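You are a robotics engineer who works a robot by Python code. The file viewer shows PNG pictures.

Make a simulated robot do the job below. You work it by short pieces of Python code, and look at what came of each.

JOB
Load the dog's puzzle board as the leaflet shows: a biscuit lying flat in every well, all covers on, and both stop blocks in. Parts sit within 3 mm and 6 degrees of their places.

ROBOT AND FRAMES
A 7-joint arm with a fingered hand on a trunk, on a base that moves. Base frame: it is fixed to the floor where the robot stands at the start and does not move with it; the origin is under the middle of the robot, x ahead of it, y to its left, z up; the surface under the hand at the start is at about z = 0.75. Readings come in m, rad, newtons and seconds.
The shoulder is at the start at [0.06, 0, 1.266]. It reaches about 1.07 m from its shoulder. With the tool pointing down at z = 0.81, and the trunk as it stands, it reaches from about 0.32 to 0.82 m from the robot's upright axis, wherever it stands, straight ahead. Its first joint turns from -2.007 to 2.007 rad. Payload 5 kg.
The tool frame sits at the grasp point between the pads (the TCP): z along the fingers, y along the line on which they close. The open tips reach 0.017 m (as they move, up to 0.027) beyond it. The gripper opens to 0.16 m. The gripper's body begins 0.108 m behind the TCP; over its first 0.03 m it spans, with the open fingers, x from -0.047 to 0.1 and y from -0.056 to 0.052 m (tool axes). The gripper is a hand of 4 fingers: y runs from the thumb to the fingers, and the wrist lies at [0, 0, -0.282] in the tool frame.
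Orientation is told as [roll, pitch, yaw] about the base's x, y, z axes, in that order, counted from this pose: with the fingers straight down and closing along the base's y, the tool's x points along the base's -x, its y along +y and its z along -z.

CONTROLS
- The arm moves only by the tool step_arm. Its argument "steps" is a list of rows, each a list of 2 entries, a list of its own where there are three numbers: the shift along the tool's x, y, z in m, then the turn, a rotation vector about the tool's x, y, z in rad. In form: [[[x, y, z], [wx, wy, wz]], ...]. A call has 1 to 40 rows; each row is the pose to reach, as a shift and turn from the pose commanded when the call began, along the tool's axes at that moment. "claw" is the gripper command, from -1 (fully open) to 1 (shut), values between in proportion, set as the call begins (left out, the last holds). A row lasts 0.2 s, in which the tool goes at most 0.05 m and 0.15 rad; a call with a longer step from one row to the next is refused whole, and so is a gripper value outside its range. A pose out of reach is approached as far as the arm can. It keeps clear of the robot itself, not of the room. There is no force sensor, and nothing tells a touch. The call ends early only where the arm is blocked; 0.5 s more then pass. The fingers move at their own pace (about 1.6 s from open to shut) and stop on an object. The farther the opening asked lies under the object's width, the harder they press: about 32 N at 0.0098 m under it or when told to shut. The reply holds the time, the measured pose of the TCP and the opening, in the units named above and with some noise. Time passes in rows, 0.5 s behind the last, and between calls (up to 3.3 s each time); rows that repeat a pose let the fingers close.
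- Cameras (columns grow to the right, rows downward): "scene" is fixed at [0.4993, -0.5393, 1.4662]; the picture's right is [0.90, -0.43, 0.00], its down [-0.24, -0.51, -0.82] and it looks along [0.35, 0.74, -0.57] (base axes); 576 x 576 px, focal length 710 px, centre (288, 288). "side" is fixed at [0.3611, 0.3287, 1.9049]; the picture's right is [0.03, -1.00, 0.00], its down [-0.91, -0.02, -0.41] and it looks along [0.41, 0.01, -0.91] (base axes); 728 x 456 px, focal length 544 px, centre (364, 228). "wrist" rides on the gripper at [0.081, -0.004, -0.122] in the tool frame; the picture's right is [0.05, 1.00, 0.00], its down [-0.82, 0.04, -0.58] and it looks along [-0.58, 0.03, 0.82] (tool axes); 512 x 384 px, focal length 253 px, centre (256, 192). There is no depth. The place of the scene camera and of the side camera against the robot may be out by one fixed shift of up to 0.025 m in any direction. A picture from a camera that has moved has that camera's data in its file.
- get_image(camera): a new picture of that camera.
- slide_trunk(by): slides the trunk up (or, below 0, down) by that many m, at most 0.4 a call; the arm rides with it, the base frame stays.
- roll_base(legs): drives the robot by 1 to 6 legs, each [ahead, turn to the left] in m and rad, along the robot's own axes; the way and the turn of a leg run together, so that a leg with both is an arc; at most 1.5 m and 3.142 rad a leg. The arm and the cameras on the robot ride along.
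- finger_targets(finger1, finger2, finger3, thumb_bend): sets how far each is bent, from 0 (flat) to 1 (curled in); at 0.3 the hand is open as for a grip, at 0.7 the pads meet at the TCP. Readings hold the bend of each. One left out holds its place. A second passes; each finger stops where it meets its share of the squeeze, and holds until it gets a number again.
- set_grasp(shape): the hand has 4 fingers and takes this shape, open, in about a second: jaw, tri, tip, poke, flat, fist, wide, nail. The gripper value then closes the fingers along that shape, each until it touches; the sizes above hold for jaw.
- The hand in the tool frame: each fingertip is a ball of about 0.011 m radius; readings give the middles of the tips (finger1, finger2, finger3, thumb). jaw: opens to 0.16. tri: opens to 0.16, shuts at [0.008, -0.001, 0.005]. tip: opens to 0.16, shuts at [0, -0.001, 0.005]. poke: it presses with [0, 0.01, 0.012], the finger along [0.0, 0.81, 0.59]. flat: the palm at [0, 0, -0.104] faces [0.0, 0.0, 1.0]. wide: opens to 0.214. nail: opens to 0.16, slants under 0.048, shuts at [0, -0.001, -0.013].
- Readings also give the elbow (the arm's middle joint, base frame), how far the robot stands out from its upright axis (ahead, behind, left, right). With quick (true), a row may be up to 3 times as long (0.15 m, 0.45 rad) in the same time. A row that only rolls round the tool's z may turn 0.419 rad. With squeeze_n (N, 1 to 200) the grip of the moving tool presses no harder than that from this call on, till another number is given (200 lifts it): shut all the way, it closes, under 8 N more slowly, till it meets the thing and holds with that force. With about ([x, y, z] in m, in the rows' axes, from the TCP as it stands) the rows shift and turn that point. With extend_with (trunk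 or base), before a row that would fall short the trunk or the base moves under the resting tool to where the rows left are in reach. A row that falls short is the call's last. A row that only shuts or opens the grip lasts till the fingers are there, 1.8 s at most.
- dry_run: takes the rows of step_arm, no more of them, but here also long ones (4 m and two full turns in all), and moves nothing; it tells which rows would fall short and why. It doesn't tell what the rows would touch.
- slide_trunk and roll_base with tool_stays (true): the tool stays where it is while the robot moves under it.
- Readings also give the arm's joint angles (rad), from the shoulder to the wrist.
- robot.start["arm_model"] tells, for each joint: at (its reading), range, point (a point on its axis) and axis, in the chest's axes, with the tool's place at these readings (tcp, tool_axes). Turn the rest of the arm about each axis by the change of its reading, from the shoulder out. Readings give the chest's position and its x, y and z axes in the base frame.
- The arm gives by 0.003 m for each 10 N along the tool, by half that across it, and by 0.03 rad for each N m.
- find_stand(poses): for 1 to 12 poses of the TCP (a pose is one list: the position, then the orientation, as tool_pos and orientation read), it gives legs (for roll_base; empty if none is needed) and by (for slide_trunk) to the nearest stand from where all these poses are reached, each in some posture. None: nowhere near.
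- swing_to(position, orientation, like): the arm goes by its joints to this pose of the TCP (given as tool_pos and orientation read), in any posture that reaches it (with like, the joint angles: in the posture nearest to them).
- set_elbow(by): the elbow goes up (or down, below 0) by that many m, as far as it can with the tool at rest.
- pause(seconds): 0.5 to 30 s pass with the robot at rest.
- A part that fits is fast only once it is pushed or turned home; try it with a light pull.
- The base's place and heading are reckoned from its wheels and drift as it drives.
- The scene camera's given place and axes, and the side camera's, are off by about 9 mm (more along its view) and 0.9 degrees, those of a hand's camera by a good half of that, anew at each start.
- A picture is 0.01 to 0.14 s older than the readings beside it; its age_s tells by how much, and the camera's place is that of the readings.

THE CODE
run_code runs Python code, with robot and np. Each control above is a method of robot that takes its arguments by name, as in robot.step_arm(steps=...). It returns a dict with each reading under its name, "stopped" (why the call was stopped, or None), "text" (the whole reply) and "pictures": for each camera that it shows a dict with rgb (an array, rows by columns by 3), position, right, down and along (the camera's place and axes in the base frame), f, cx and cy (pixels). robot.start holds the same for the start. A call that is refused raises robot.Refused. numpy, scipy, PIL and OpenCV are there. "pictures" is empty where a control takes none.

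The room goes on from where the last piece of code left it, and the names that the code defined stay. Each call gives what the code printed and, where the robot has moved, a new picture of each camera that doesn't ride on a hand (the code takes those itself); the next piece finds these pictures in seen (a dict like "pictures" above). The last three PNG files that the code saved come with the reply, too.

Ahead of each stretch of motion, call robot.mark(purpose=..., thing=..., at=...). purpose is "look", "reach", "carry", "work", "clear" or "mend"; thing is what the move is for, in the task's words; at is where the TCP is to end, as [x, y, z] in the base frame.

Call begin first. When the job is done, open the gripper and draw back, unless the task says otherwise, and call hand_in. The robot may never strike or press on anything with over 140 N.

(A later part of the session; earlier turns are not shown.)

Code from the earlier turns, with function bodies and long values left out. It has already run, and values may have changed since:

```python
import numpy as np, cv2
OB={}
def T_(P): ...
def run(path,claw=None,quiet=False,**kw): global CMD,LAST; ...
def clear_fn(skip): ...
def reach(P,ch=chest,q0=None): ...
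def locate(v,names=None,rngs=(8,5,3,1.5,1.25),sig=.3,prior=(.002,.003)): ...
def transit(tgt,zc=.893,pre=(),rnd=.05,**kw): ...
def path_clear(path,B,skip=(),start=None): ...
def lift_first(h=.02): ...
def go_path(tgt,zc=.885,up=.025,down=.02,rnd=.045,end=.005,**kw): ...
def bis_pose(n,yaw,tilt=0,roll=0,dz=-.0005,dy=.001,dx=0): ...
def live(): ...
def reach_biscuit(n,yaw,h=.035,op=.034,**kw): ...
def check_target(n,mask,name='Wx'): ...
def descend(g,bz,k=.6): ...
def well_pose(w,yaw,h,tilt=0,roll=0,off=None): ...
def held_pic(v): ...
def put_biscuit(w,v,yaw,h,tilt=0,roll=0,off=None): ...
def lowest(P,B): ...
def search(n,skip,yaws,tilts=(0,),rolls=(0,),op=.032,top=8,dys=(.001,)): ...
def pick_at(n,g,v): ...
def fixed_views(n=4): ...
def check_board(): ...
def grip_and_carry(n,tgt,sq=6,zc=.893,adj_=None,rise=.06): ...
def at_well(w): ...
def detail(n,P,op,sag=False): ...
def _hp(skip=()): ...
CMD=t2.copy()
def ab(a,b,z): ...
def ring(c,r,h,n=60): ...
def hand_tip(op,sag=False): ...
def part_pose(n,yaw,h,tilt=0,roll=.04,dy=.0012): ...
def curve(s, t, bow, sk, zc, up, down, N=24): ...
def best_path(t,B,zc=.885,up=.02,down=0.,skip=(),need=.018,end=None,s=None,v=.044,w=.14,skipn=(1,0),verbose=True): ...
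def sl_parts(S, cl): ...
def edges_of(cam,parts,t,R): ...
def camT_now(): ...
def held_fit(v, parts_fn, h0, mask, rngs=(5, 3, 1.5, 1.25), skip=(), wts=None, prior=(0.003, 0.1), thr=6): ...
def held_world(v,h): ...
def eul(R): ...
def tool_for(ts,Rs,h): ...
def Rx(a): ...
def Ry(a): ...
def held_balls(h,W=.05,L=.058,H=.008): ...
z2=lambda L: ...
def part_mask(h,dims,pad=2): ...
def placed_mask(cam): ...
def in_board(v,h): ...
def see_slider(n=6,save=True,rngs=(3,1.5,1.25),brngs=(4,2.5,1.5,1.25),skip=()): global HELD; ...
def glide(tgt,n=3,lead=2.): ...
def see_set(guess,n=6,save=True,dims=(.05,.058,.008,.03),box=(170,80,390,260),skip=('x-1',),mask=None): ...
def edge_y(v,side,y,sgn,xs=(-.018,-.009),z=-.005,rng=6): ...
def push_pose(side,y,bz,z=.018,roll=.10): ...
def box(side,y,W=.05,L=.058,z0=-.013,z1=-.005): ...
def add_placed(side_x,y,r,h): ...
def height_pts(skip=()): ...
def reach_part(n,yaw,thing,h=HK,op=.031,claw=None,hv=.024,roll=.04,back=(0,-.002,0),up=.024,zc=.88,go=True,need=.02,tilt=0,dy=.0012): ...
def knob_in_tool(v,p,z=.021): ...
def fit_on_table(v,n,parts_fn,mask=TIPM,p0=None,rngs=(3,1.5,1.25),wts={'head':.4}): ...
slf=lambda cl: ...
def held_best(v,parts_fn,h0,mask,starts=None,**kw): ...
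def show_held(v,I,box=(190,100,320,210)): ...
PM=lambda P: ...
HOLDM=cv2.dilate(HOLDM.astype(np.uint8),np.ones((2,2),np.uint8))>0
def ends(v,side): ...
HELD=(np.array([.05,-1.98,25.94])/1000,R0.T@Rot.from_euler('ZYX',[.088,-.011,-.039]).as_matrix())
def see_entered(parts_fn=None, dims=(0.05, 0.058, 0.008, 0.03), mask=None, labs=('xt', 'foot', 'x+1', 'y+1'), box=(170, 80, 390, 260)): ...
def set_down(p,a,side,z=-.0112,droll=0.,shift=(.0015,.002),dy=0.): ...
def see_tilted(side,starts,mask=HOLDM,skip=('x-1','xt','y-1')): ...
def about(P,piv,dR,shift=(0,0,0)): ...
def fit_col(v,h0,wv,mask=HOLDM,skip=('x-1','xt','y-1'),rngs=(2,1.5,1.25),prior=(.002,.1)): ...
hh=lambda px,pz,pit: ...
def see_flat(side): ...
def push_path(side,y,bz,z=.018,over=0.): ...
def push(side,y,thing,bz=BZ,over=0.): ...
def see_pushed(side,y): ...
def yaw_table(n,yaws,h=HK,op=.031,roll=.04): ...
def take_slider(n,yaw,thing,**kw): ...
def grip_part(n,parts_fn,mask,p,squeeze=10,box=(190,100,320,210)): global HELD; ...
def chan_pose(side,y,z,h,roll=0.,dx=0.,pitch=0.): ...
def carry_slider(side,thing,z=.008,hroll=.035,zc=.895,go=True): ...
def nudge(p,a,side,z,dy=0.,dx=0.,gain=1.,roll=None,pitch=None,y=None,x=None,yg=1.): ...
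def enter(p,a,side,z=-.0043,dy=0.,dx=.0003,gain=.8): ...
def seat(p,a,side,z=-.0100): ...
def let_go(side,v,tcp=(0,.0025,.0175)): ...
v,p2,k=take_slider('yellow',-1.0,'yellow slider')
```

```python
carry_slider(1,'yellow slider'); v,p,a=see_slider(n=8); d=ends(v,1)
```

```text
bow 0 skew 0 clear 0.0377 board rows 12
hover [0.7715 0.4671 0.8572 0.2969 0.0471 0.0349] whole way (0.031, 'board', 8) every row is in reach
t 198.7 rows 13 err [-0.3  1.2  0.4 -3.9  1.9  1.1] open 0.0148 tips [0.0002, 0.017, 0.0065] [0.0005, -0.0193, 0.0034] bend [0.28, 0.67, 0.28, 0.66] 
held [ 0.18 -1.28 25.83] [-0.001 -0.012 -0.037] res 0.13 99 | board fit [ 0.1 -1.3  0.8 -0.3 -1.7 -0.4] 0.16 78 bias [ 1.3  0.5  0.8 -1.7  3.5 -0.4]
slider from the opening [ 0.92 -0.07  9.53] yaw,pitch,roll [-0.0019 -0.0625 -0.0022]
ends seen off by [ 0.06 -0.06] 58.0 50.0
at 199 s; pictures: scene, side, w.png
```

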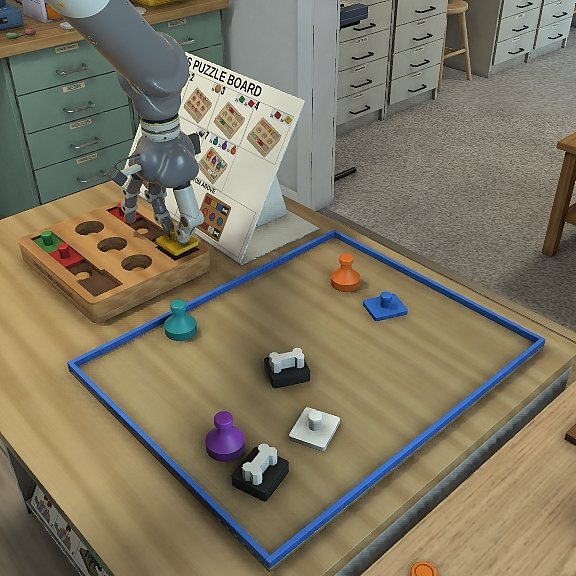

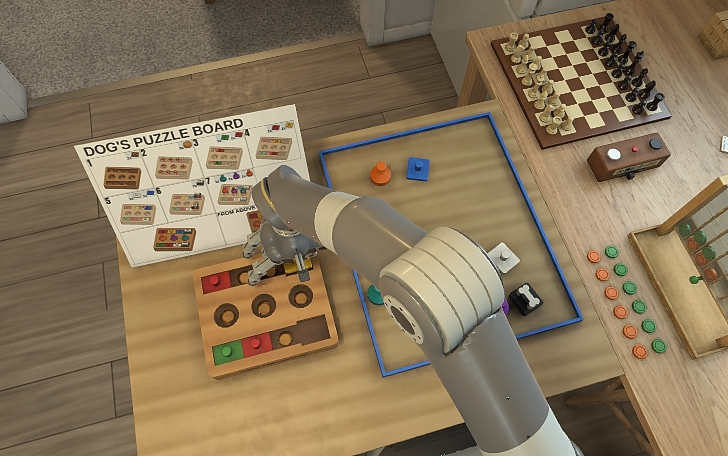

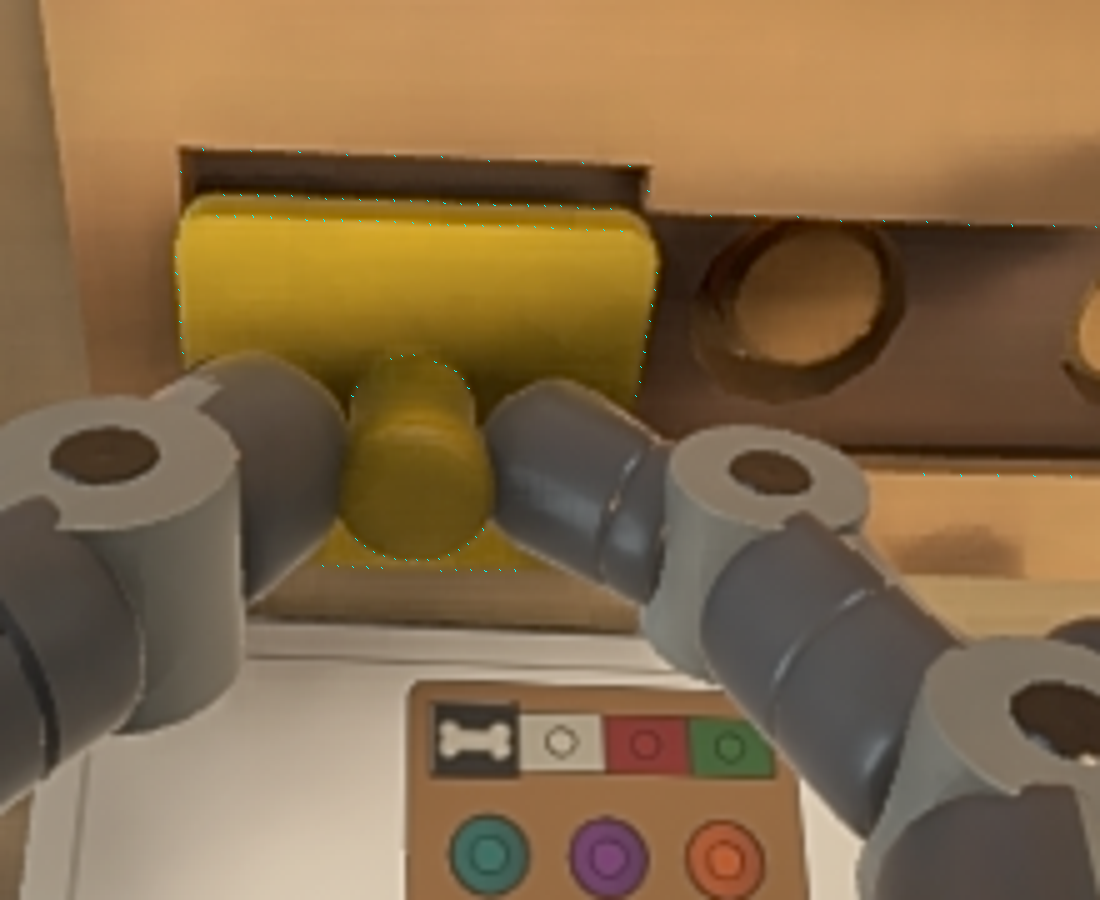

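```python
tgt=nudge(p,a,1,.0036,gain=.8,dx=.0001,dy=.0001,yg=.7); print(((tgt-CMD)*1000).round(1))
r=run(glide(tgt,3)); v,p,a=see_slider(n=8); d=ends(v,1)
```

```text
[-0.7 -0.1 -5.9  1.4 -0.   0. ]
t 199.8 rows 3 err [ 0.6  1.1  0.5 -5.2  1.9  1.1] open 0.0148 tips [0.0002, 0.017, 0.0065] [0.0005, -0.0193, 0.0034] bend [0.28, 0.67, 0.28, 0.66] 
held [ 0.2  -1.24 25.68] [-0.    -0.015 -0.035] res 0.11 98 | board fit [-0.1 -0.6  0.1  0.1 -0.7 -0.7] 0.14 73 bias [ 1.4  0.1  0.4 -5.   4.5 -1.5]
slider from the opening [ 0.27 -0.32  3.34] yaw,pitch,roll [-0.0032 -0.0664 -0.0015]
ends seen off by [-0.06 -0.07] 62.0 57.0
at 200 s; pictures: scene, side, w.png
```

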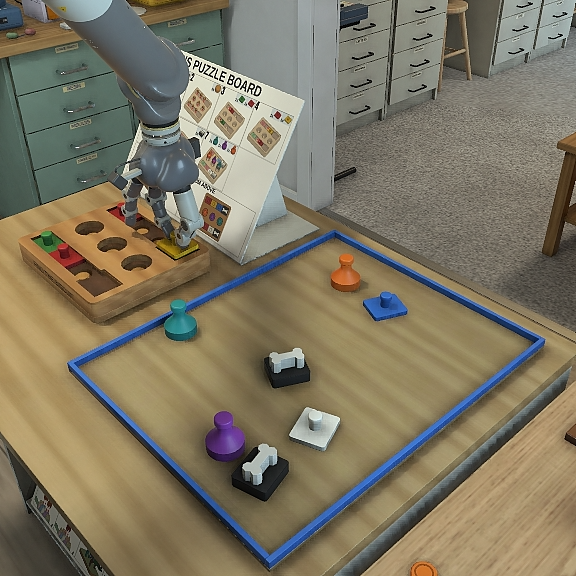

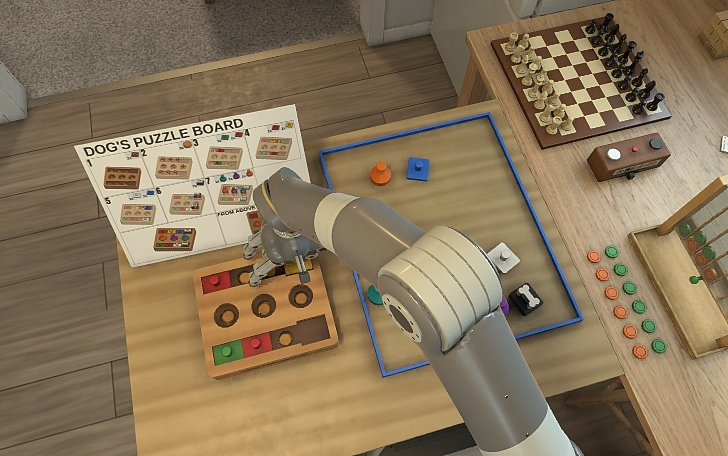

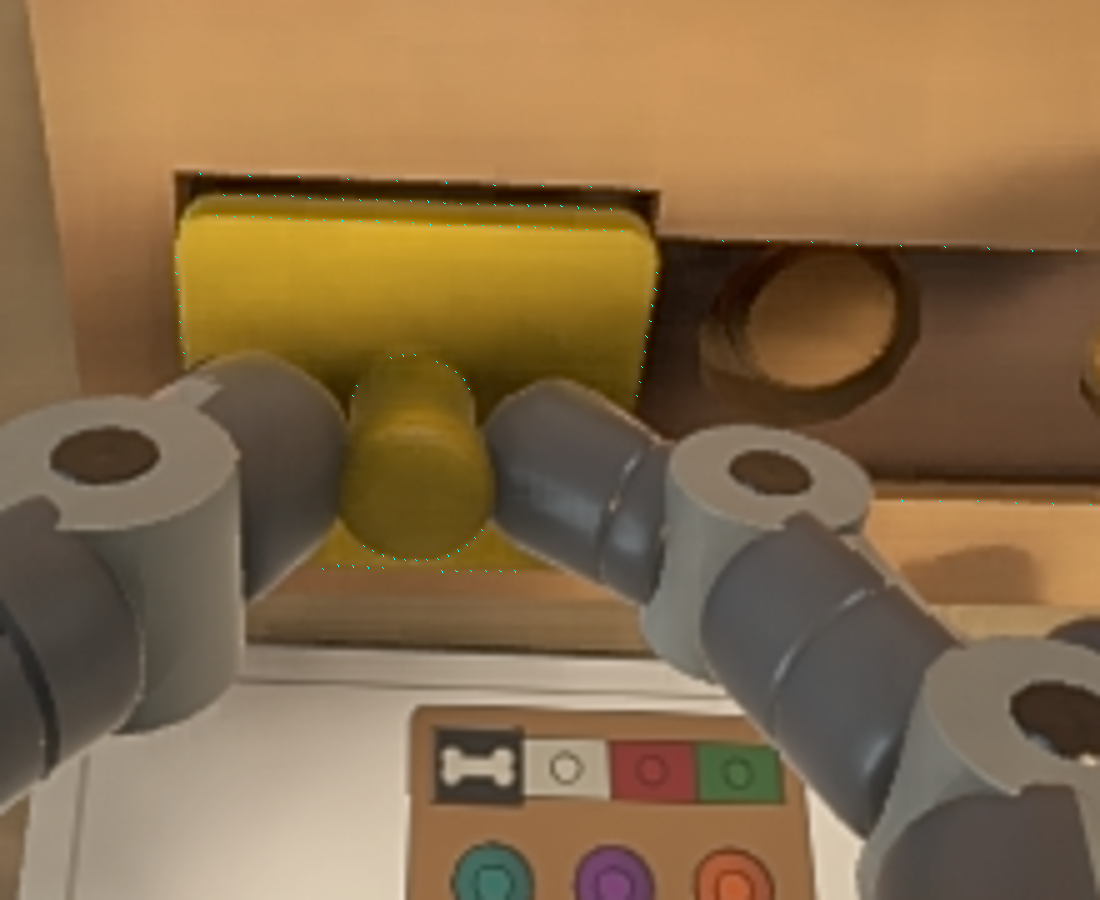

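```python
enter(p,a,1,dy=.0002,dx=.0002); v,p,a=see_entered()
```

```text
[-0.2  0.4 -7.6  1.9 -0.   0. ]
t 200.8 rows 4 err [0.3 2.1 0.9 3.9 1.9 1.1] open 0.0148 tips [0.0002, 0.017, 0.0065] [0.0005, -0.0193, 0.0034] bend [0.28, 0.67, 0.28, 0.66] 
edges {'xt': (24, 0.04), 'foot': (11, -0.08), 'x+1': (14, -0.11), 'y+1': (9, 0.1)}
in board [ 76.21 -86.66  -3.72] from the opening [ 0.23  0.68 -3.72] [ 0.0053 -0.0655 -0.0022] bias [ 1.3  0.7  1.   1.5  3.6 -2.2]
at 201 s; pictures: scene, side, w.png
```

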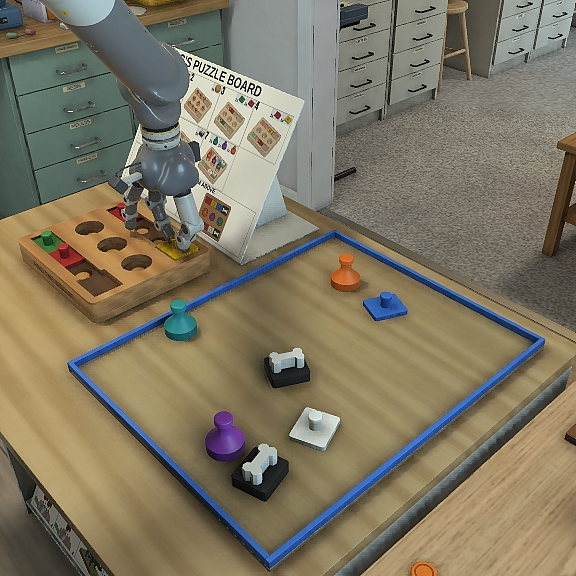

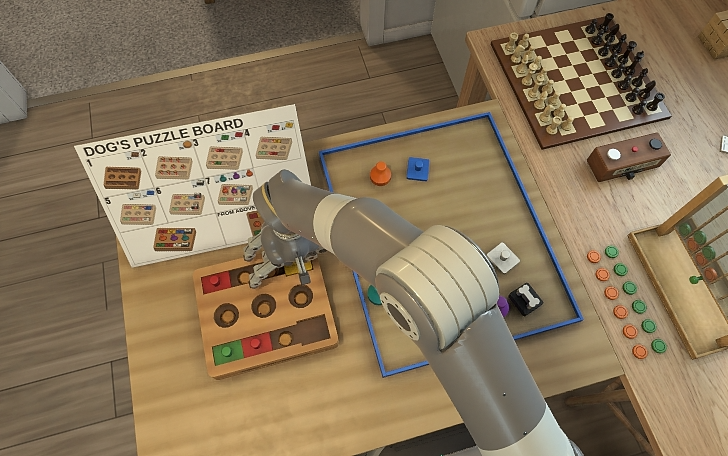

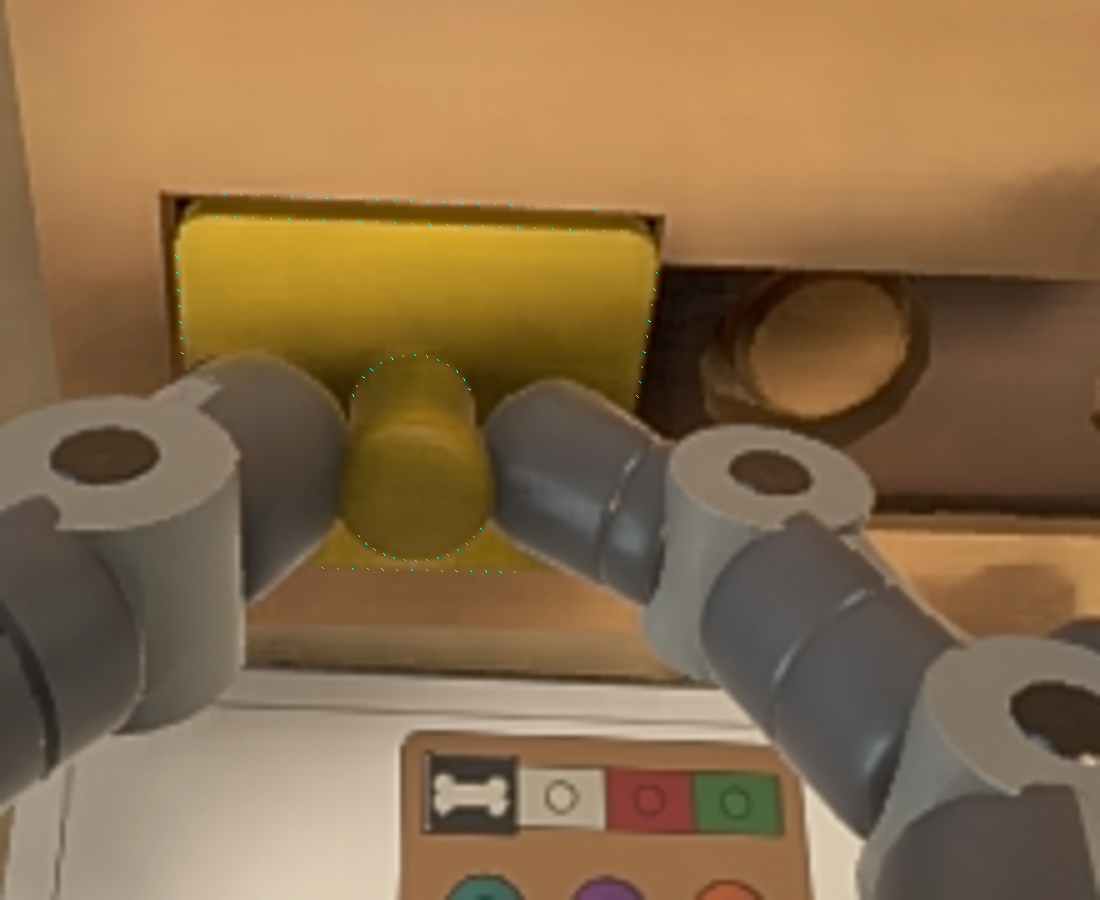

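```python
def seat(p,a,side,z=-.0104,dx=-.0004,dy=.0004):
    t1=nudge(p,a,side,min(p[2]-.0005,-.005),dx=dx,dy=dy,yg=0); t2=nudge(p,a,side,-.0078,dx=dx,dy=dy,yg=0); t3=nudge(p,a,side,z,dx=dx+.0003,dy=dy,yg=0,pitch=-.035)
    return run([t1,t2,(t2+t3)/2,t3])
seat(p,a,1); v,p,a=see_entered()
```

```text
t 201.9 rows 4 err [-0.1 -0.5  0.3  1.9  5.4  0.1] open 0.0148 tips [0.0002, 0.017, 0.0065] [0.0005, -0.0193, 0.0034] bend [0.28, 0.67, 0.28, 0.66] 
edges {'foot': (11, -0.51), 'x+1': (15, 0.79), 'y+1': (9, 0.49)}
in board [ 74.64 -87.81 -10.67] from the opening [ -1.34  -0.47 -10.67] [ 0.0063 -0.0408 -0.0033] bias [ 0.2 -0.5  0.7  2.5  9.3 -3.3]
at 202 s; pictures: scene, side, w.png
```

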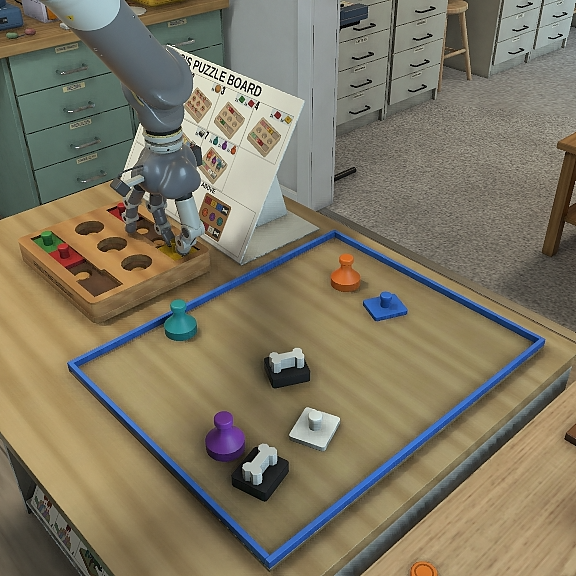

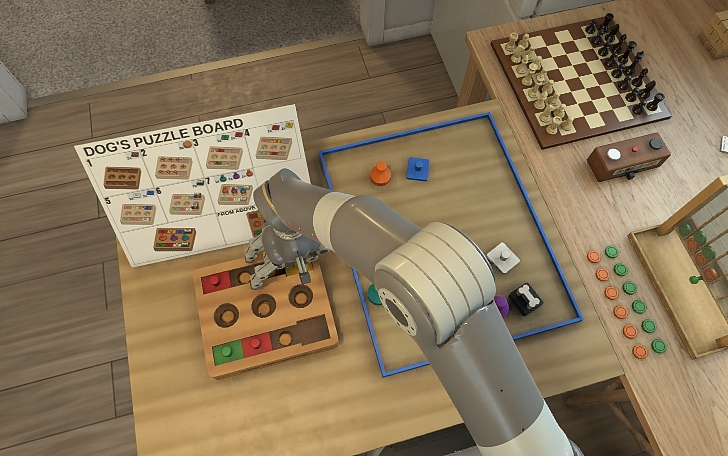

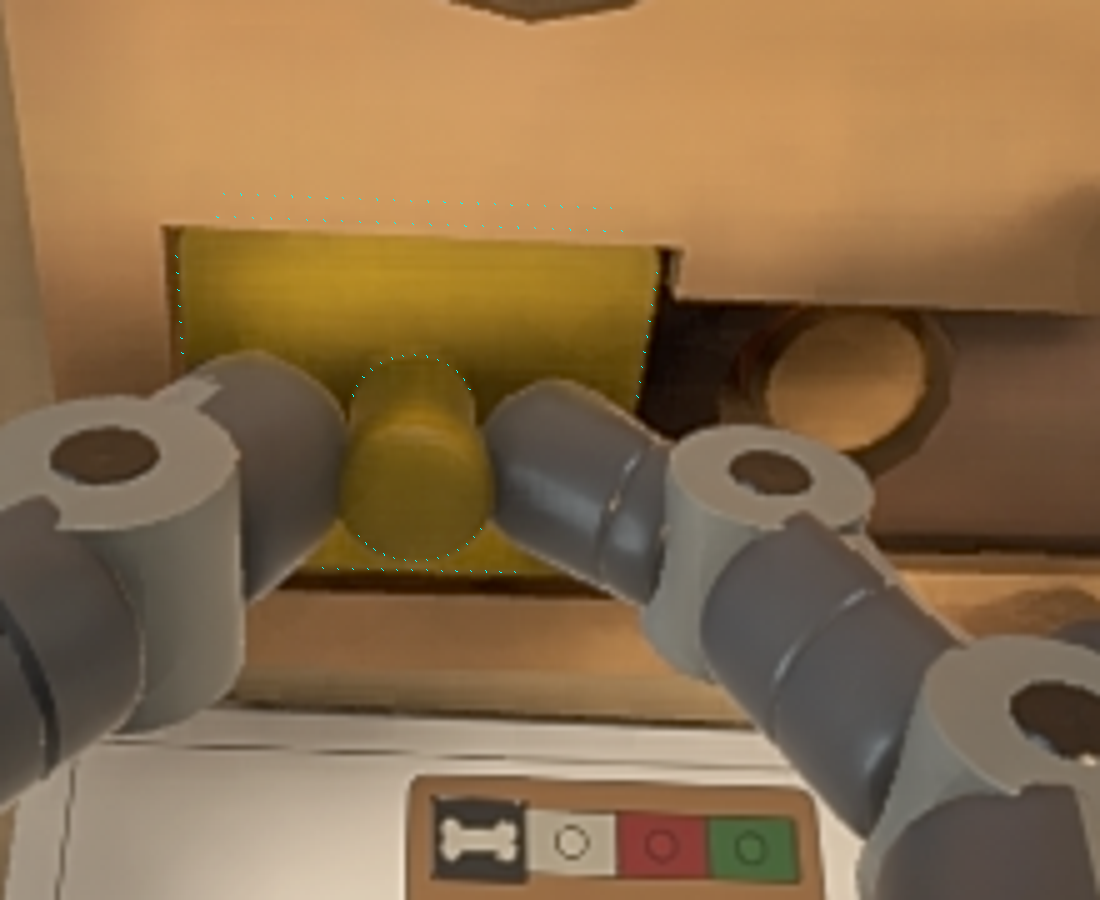

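```python
v=let_go(1,v,tcp=(0,.0025,.017))
```

```text
[1.8 2.5 2. ]
t 202.7 rows 2 err [-0.1  0.1 -0.8  1.9  6.4  0.1] open 0.0227 tips [0.0004, 0.0209, 0.007] [-0.0001, -0.0253, 0.0038] bend [0.27, 0.65, 0.27, 0.64] 
TCP [-0.3  2.2 16.7] bias [ 0.3 -0.3  0.4  2.6 11.5 -2.8]
at 203 s; pictures: scene, side, w.png
```

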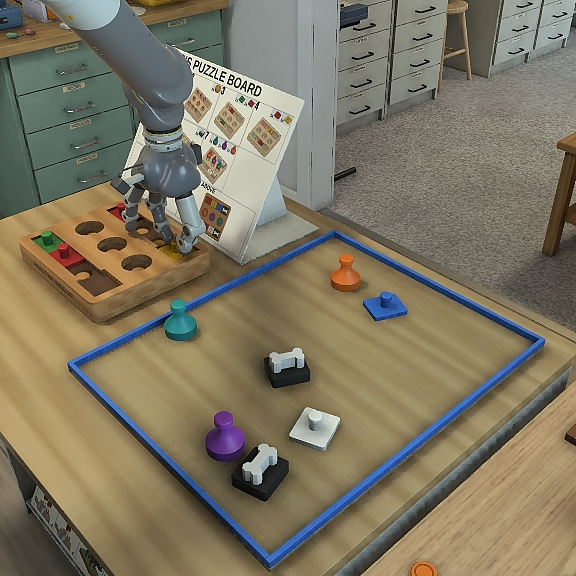

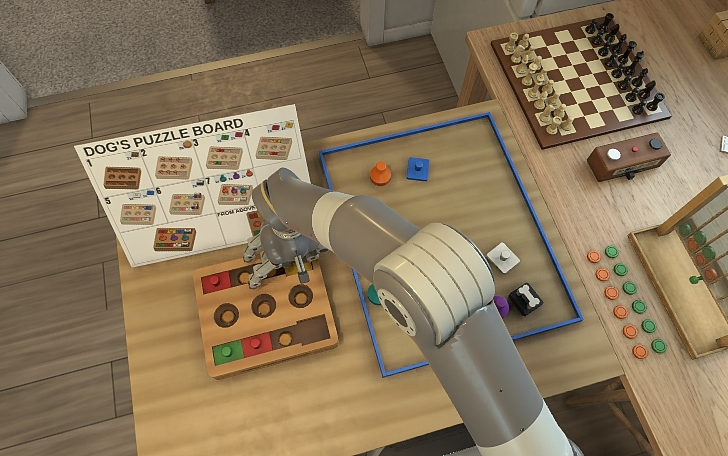

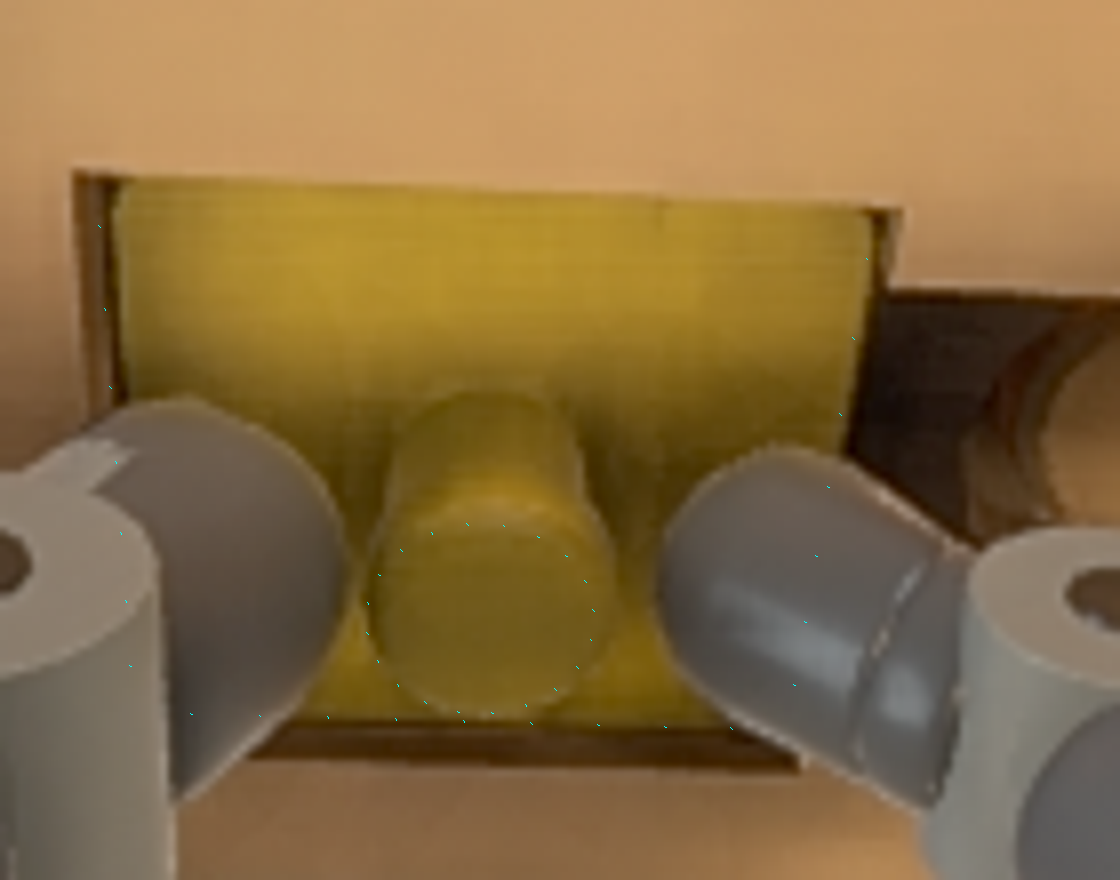

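```python
v=push(1,.0295,'yellow slider',bz=np.array([.0003,.0001,-.0002]))
```

```text
10 [ 5.   5.6 14.2 22.2 22.6 22.5 16.4  6.8  2.4  2.4]
t 205.3 rows 10 err [-0.6  0.9 -0.   2.2 -0.   1. ] open 0.0299 tips [0.0004, 0.0266, 0.0061] [0.0004, -0.0277, 0.0045] bend [0.02, 0.62, 0.01, 0.62] 
TCP [76.6 35.3 18.8] 0.16 102
slider middle at 29.7 wanted 29.5 [1.  1.  1.  0.9 0.9 0.9 1.  1. ] [45. 51. 49. 46. 45. 45. 44. 46.]
board moved by [ 0.  -0.  -0.2] (np.float64(0.08012346592677344), 525)
at 205 s; pictures: scene, side, w.png
```

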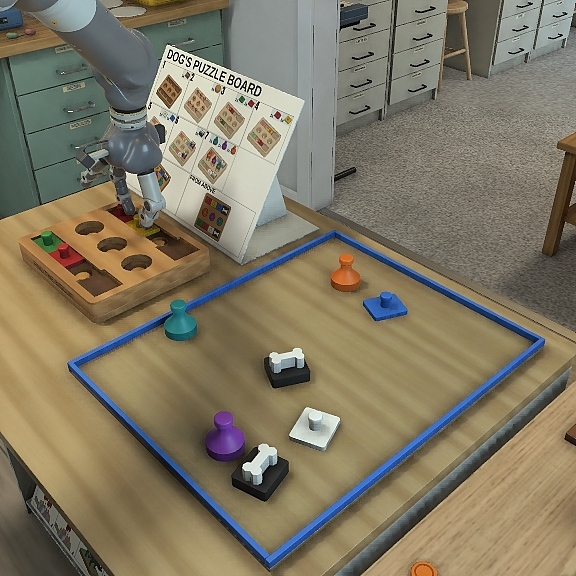

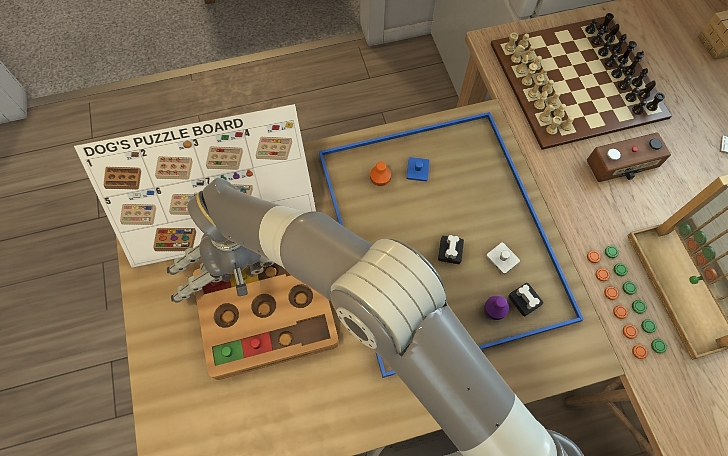

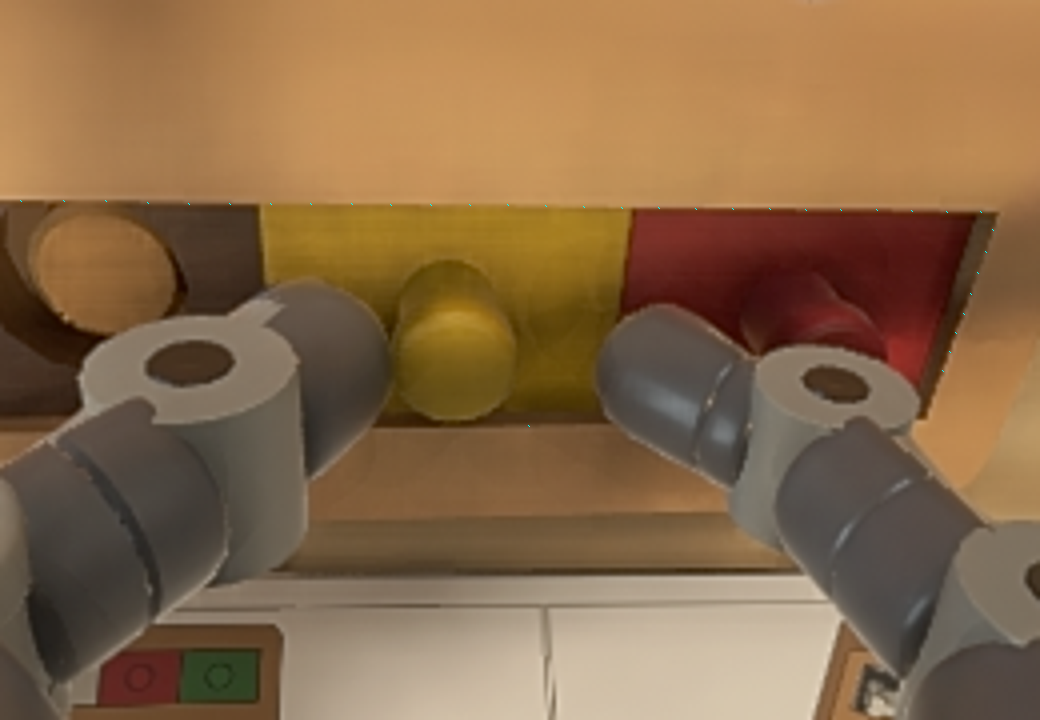

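```python
print(OB['white']['p']); yaw_table('white',[-.98,-.93,-.88,-.83])
v,p2,k=take_slider('white',-.89,'white slider')
```

```text
[ 0.80854904  0.01706086 -0.8777943 ]
-0.98 [(np.float64(26.3), 'blkN2'), (np.float64(17.2), 'blkM')]
-0.93 [(np.float64(26.8), 'blkN2'), (np.float64(12.9), 'blkM')]
-0.88 [(np.float64(27.5), 'blkN2'), (np.float64(8.9), 'blkM')]
-0.83 [(np.float64(24.9), 'blkM'), (np.float64(5.3), 'blkM')]
bow 0 skew 0 clear 0.0212 placed rows 16
whole way (0.011, 'placed', 0) every row is in reach
t 209.0 rows 16 err [ 0.6  0.4 -1.4 -1.   3.   3. ] open 0.03 tips [0.0004, 0.0266, 0.0061] [0.0004, -0.0277, 0.0045] bend [0.02, 0.62, 0.01, 0.62] 
Wx fit [ 0.1  0.2 -0.2 -0.   0.6  0.9] 0.1 60 bias [ 1.3 -0.1 -1.3  0.4  1.6  1.1]
white off by [-0.4  0.2  3.5] res 0.18 110
knob in tool [ 1.3 -4.3 27.8] h 49.0
t 210.0 rows 4 err [ 0.3  3.2 -0.2 -1.   3.   3. ] open 0.03 tips [0.0004, 0.0266, 0.0061] [0.0004, -0.0277, 0.0045] bend [0.02, 0.62, 0.01, 0.62] 
Wx fit [ 1.1  0.5  0.4 -0.2 -0.1  1.2] 0.11 56 bias [ 0.3  0.3  0.3 -0.5  2.9  1.3]
white off by [ 0.  -0.1 -0.6] res 0.15 106
knob in tool [-0.6 -2.2  6.2] h 27.3
at 210 s; pictures: scene, side, f.png, w.png
```

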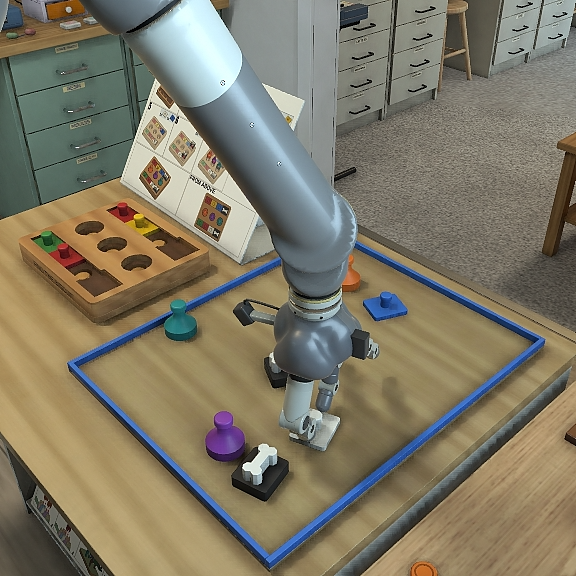

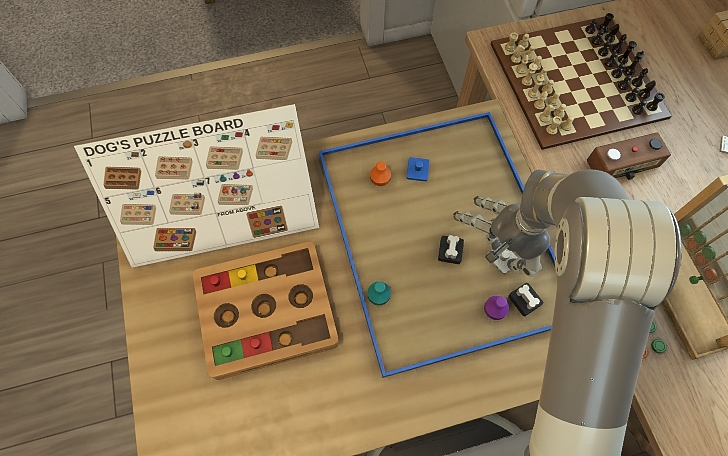

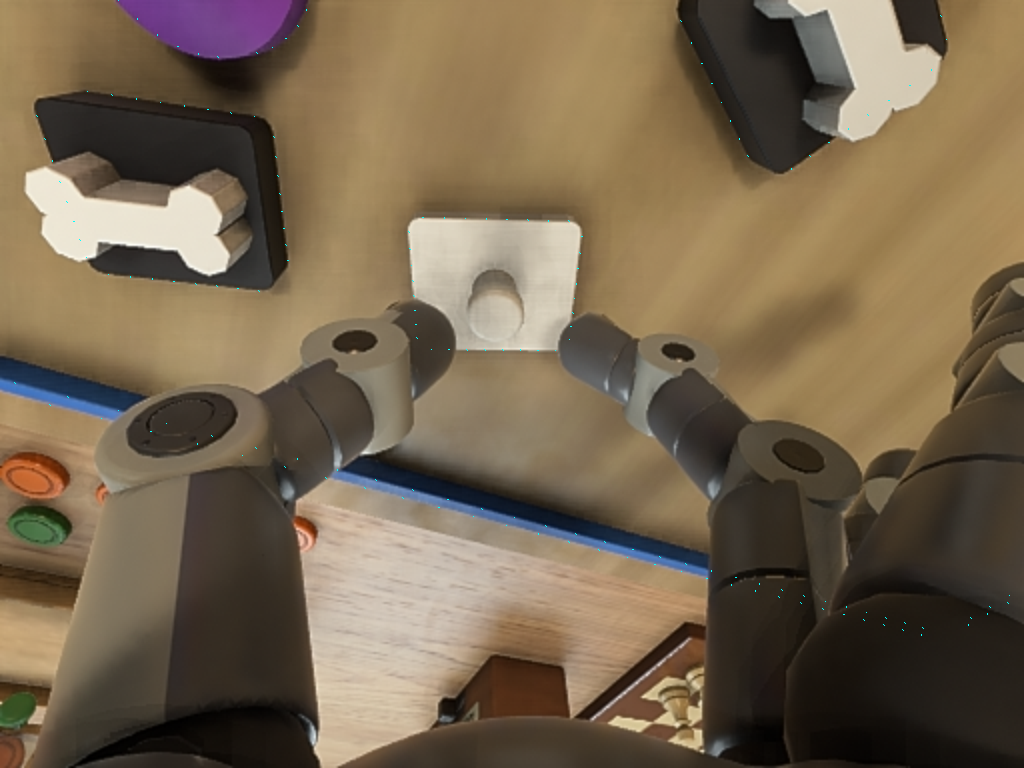

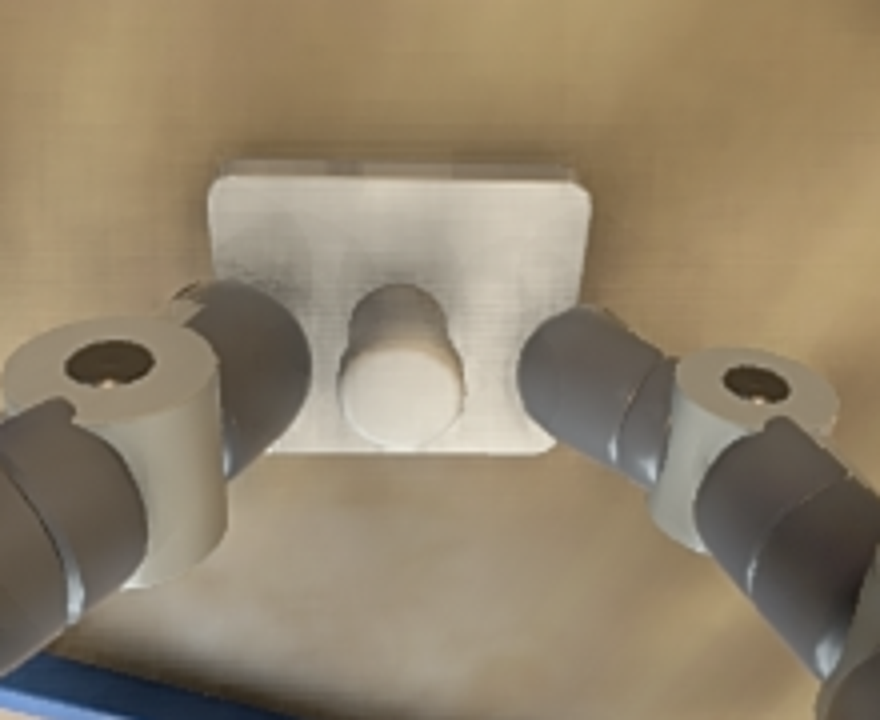

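```python
v=grip_part('white',slf,HOLDM,p2); OB['white']['gone']=True; H_TAB=HELD; print(carry_slider(-1,'white slider',go=False).round(3))
```

```text
t 211.7 rows 2 err [ 0.3  3.4 -0.3 -1.   3.   3. ] open 0.0151 tips [0.0003, 0.0172, 0.0057] [-0.0001, -0.0211, 0.0039] bend [0.17, 0.67, 0.16, 0.66] 
Wx fit [ 1.4  0.8  0.1 -0.5 -0.1  1.2] 0.14 55 bias [ 0.5  0.8  0.1 -0.1  3.   1.5]
held [-1.32 -0.74 26.43] [ 0.012 -0.015 -0.016] moved [2.5 1.3 0.6] [-0.879 -0.018  0.025] res 0.12 99
bow 0 skew 0 clear 0.0289 teal rows 14
hover [0.6253 0.4217 0.857  0.2847 0.0448 0.0355] whole way (0.0164, 'blkM', 0) every row is in reach
[[ 0.809  0.019  0.832 -0.889  0.     0.04 ]
 [ 0.802  0.034  0.865 -0.845  0.002  0.04 ]
 [ 0.789  0.063  0.89  -0.759  0.005  0.039]
 [ 0.772  0.1    0.895 -0.652  0.009  0.039]
 [ 0.755  0.138  0.895 -0.543  0.013  0.039]
 [ 0.738  0.175  0.895 -0.434  0.017  0.038]
 [ 0.721  0.213  0.895 -0.325  0.022  0.038]
 [ 0.704  0.25   0.895 -0.216  0.026  0.037]
 [ 0.686  0.287  0.895 -0.106  0.03   0.037]
 [ 0.669  0.325  0.895  0.003  0.034  0.037]
 [ 0.652  0.362  0.894  0.112  0.038  0.036]
 [ 0.636  0.398  0.884  0.217  0.042  0.036]
 [ 0.626  0.421  0.865  0.282  0.045  0.036]
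 [ 0.625  0.422  0.859  0.285  0.045  0.035]
 [ 0.625  0.422  0.857  0.285  0.045  0.035]]
at 212 s; pictures: scene, side, w.png
```

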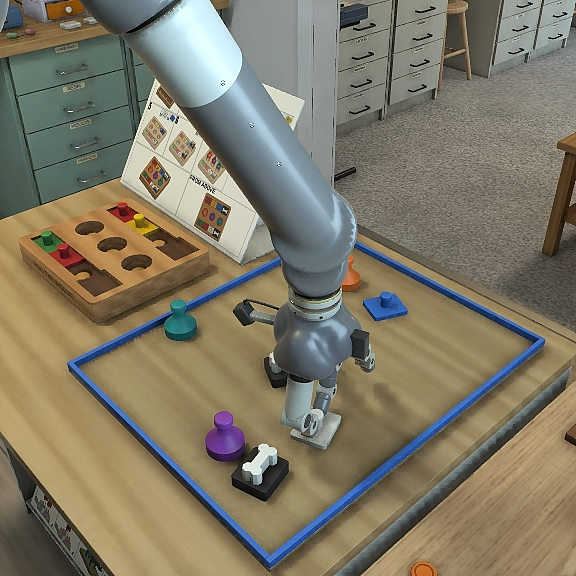

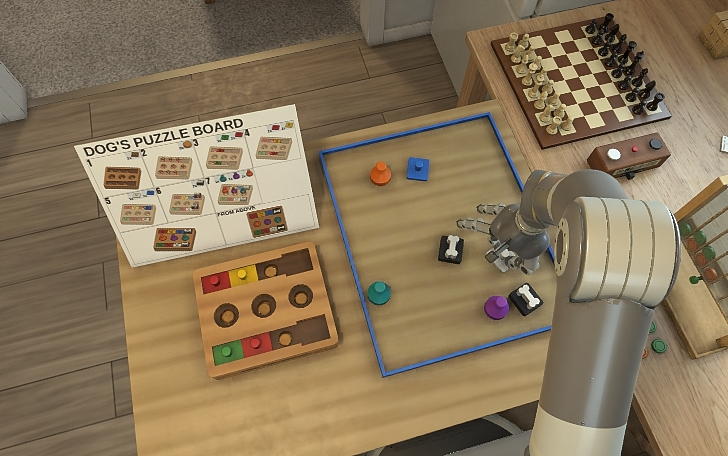

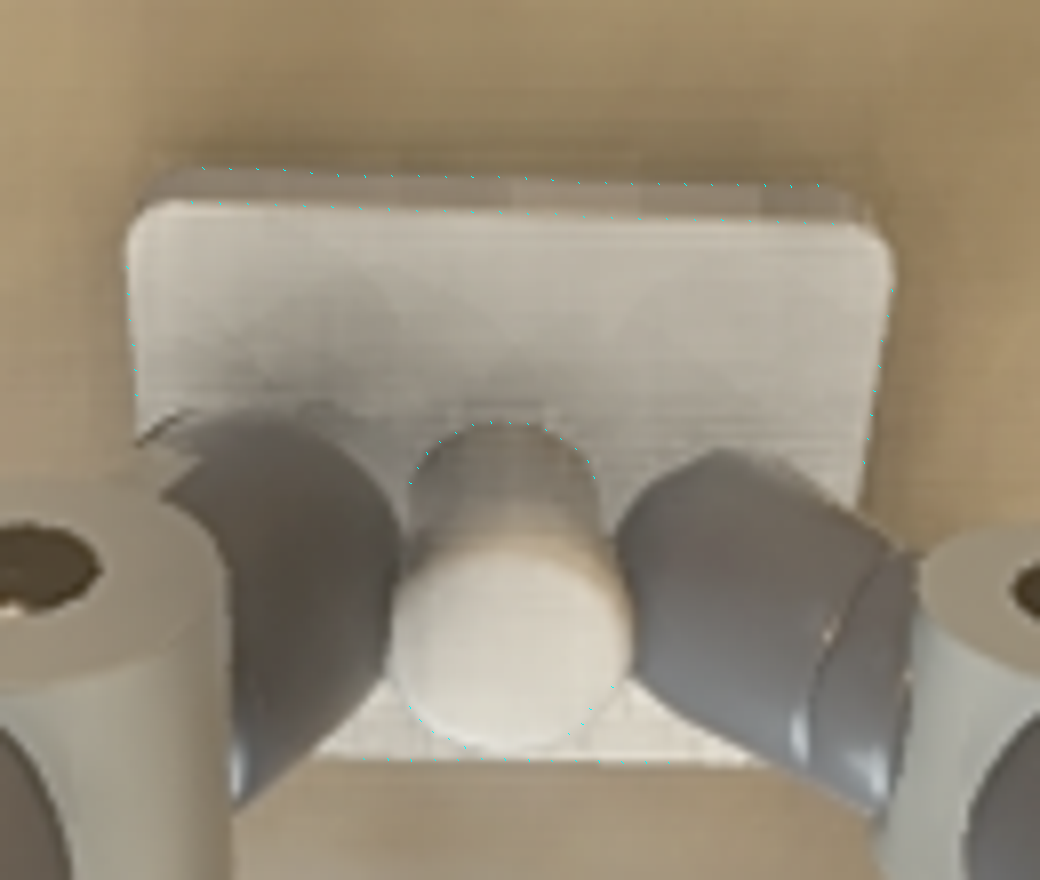

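```python
carry_slider(-1,'white slider'); v,p,a=see_slider(n=8); d=ends(v,-1)
```

```text
bow 0 skew 0 clear 0.0289 teal rows 14
hover [0.6253 0.4217 0.857  0.2847 0.0448 0.0355] whole way (0.0164, 'blkM', 0) every row is in reach
t 215.1 rows 15 err [-0.5  1.4 -1.8  2.3  3.2  3.5] open 0.015 tips [0.0003, 0.0172, 0.0057] [-0.0001, -0.0211, 0.0039] bend [0.27, 0.67, 0.26, 0.66] 
held [-0.9  -0.89 25.59] [-0.006 -0.006 -0.039] res 0.13 100 | board fit [ 0.6 -1.2  0.8 -0.4 -1.3 -1.7] 0.1 122 bias [ 0.8  0.5 -0.6  2.2  2.8  1.2]
slider from the opening [ 0.35 -0.24  8.23] yaw,pitch,roll [-0.0154 -0.0537 -0.0017]
ends seen off by [-0.17 -0.74] 45.0 27.0
at 215 s; pictures: scene, side, w.png
```

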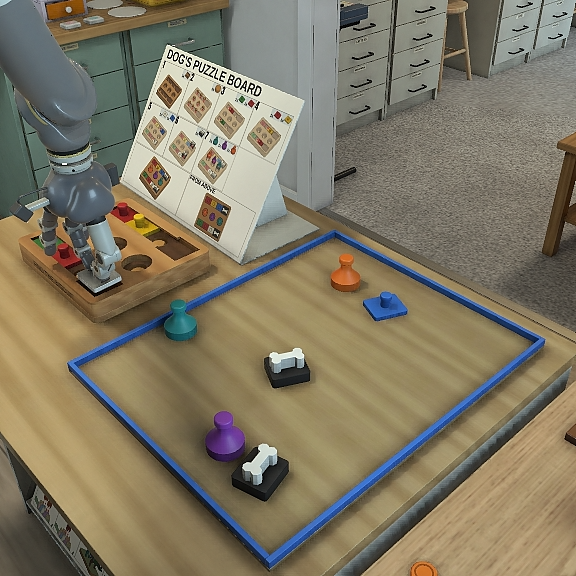

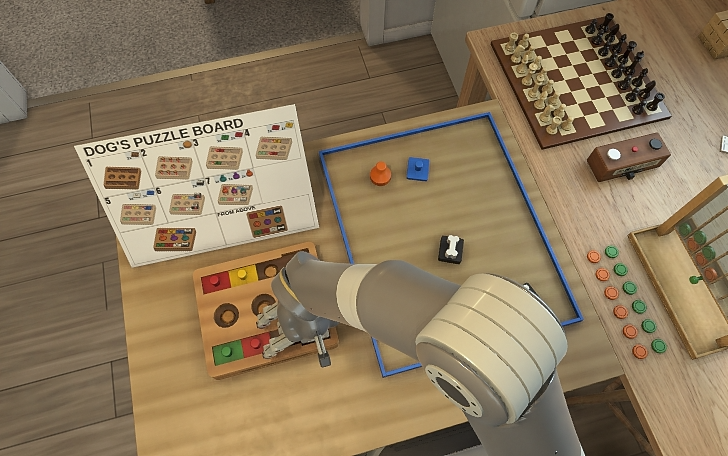

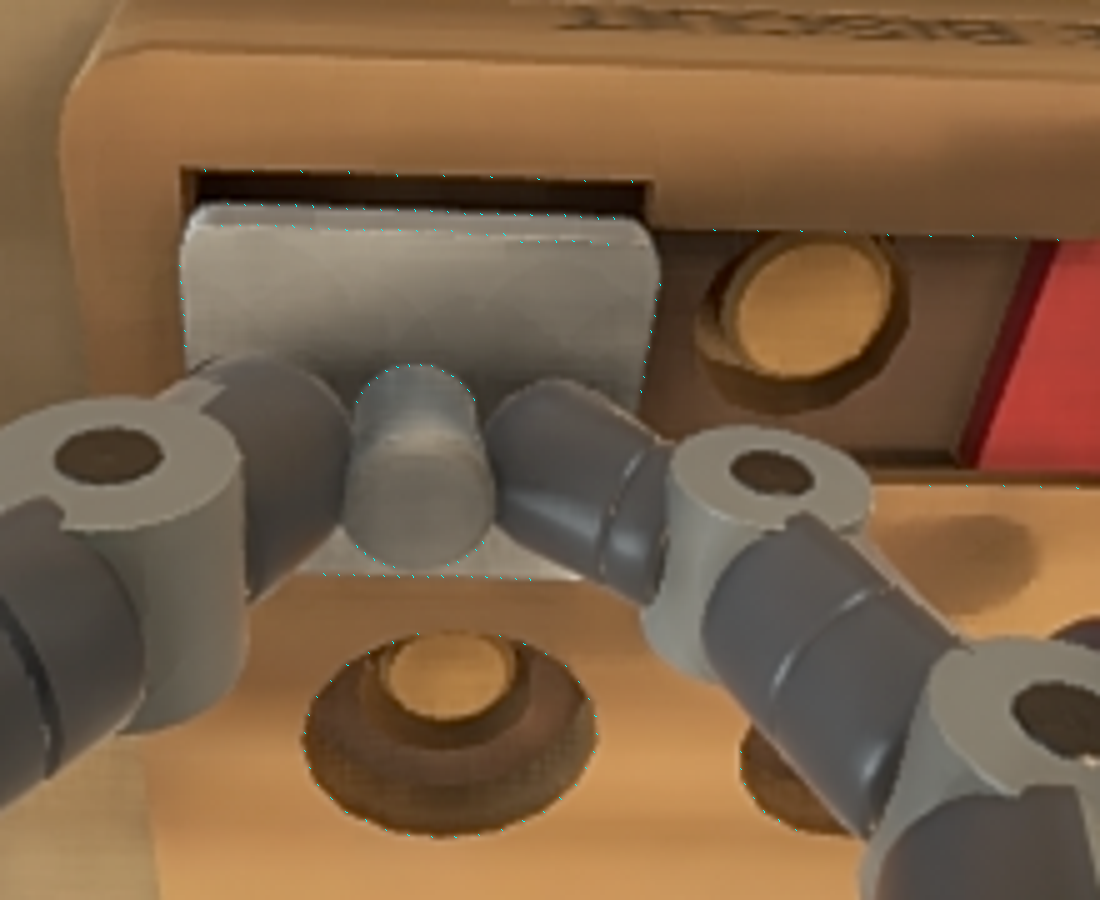

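```python
a0=a.copy(); v,p,a=see_slider(skip=('xt',),n=8,save=False); a=(a+a0)/2
tgt=nudge(p,a,-1,.0036,gain=.8,dx=.0001,dy=.0000,yg=.8); print(((tgt-CMD)*1000).round(1))
r=run(glide(tgt,3)); v,p,a=see_slider(n=8,skip=('xt',)); d=ends(v,-1)
```

```text
held [-0.86 -0.85 25.52] [-0.002 -0.    -0.037] res 0.08 79 | board fit [ 0.6 -1.2  0.8 -0.4 -1.3 -1.7] 0.1 122 bias [ 0.8  0.5 -0.6  2.2  2.8  1.2]
slider from the opening [ 0.3  -0.19  8.3 ] yaw,pitch,roll [-0.011  -0.0477 -0.0001]
[-0.2  0.1 -4.7 10.6  0.   0. ]
t 215.9 rows 3 err [ 0.   1.   0.5 -0.3  4.2  4.5] open 0.015 tips [0.0003, 0.0172, 0.0057] [-0.0001, -0.0211, 0.0039] bend [0.27, 0.67, 0.26, 0.66] 
held [-0.85 -0.81 25.47] [-0.001 -0.001 -0.033] res 0.07 79 | board fit [ 0.   1.5 -1.  -1.3 -0.4  0.7] 0.11 124 bias [ 0.8  0.6  0.5 -0.4  4.4  2.9]
slider from the opening [0.17 0.13 4.74] yaw,pitch,roll [-0.0018 -0.0498  0.0055]
ends seen off by [-0.12 -0.25] 37.0 23.0
at 216 s; pictures: scene, side, w.png
```

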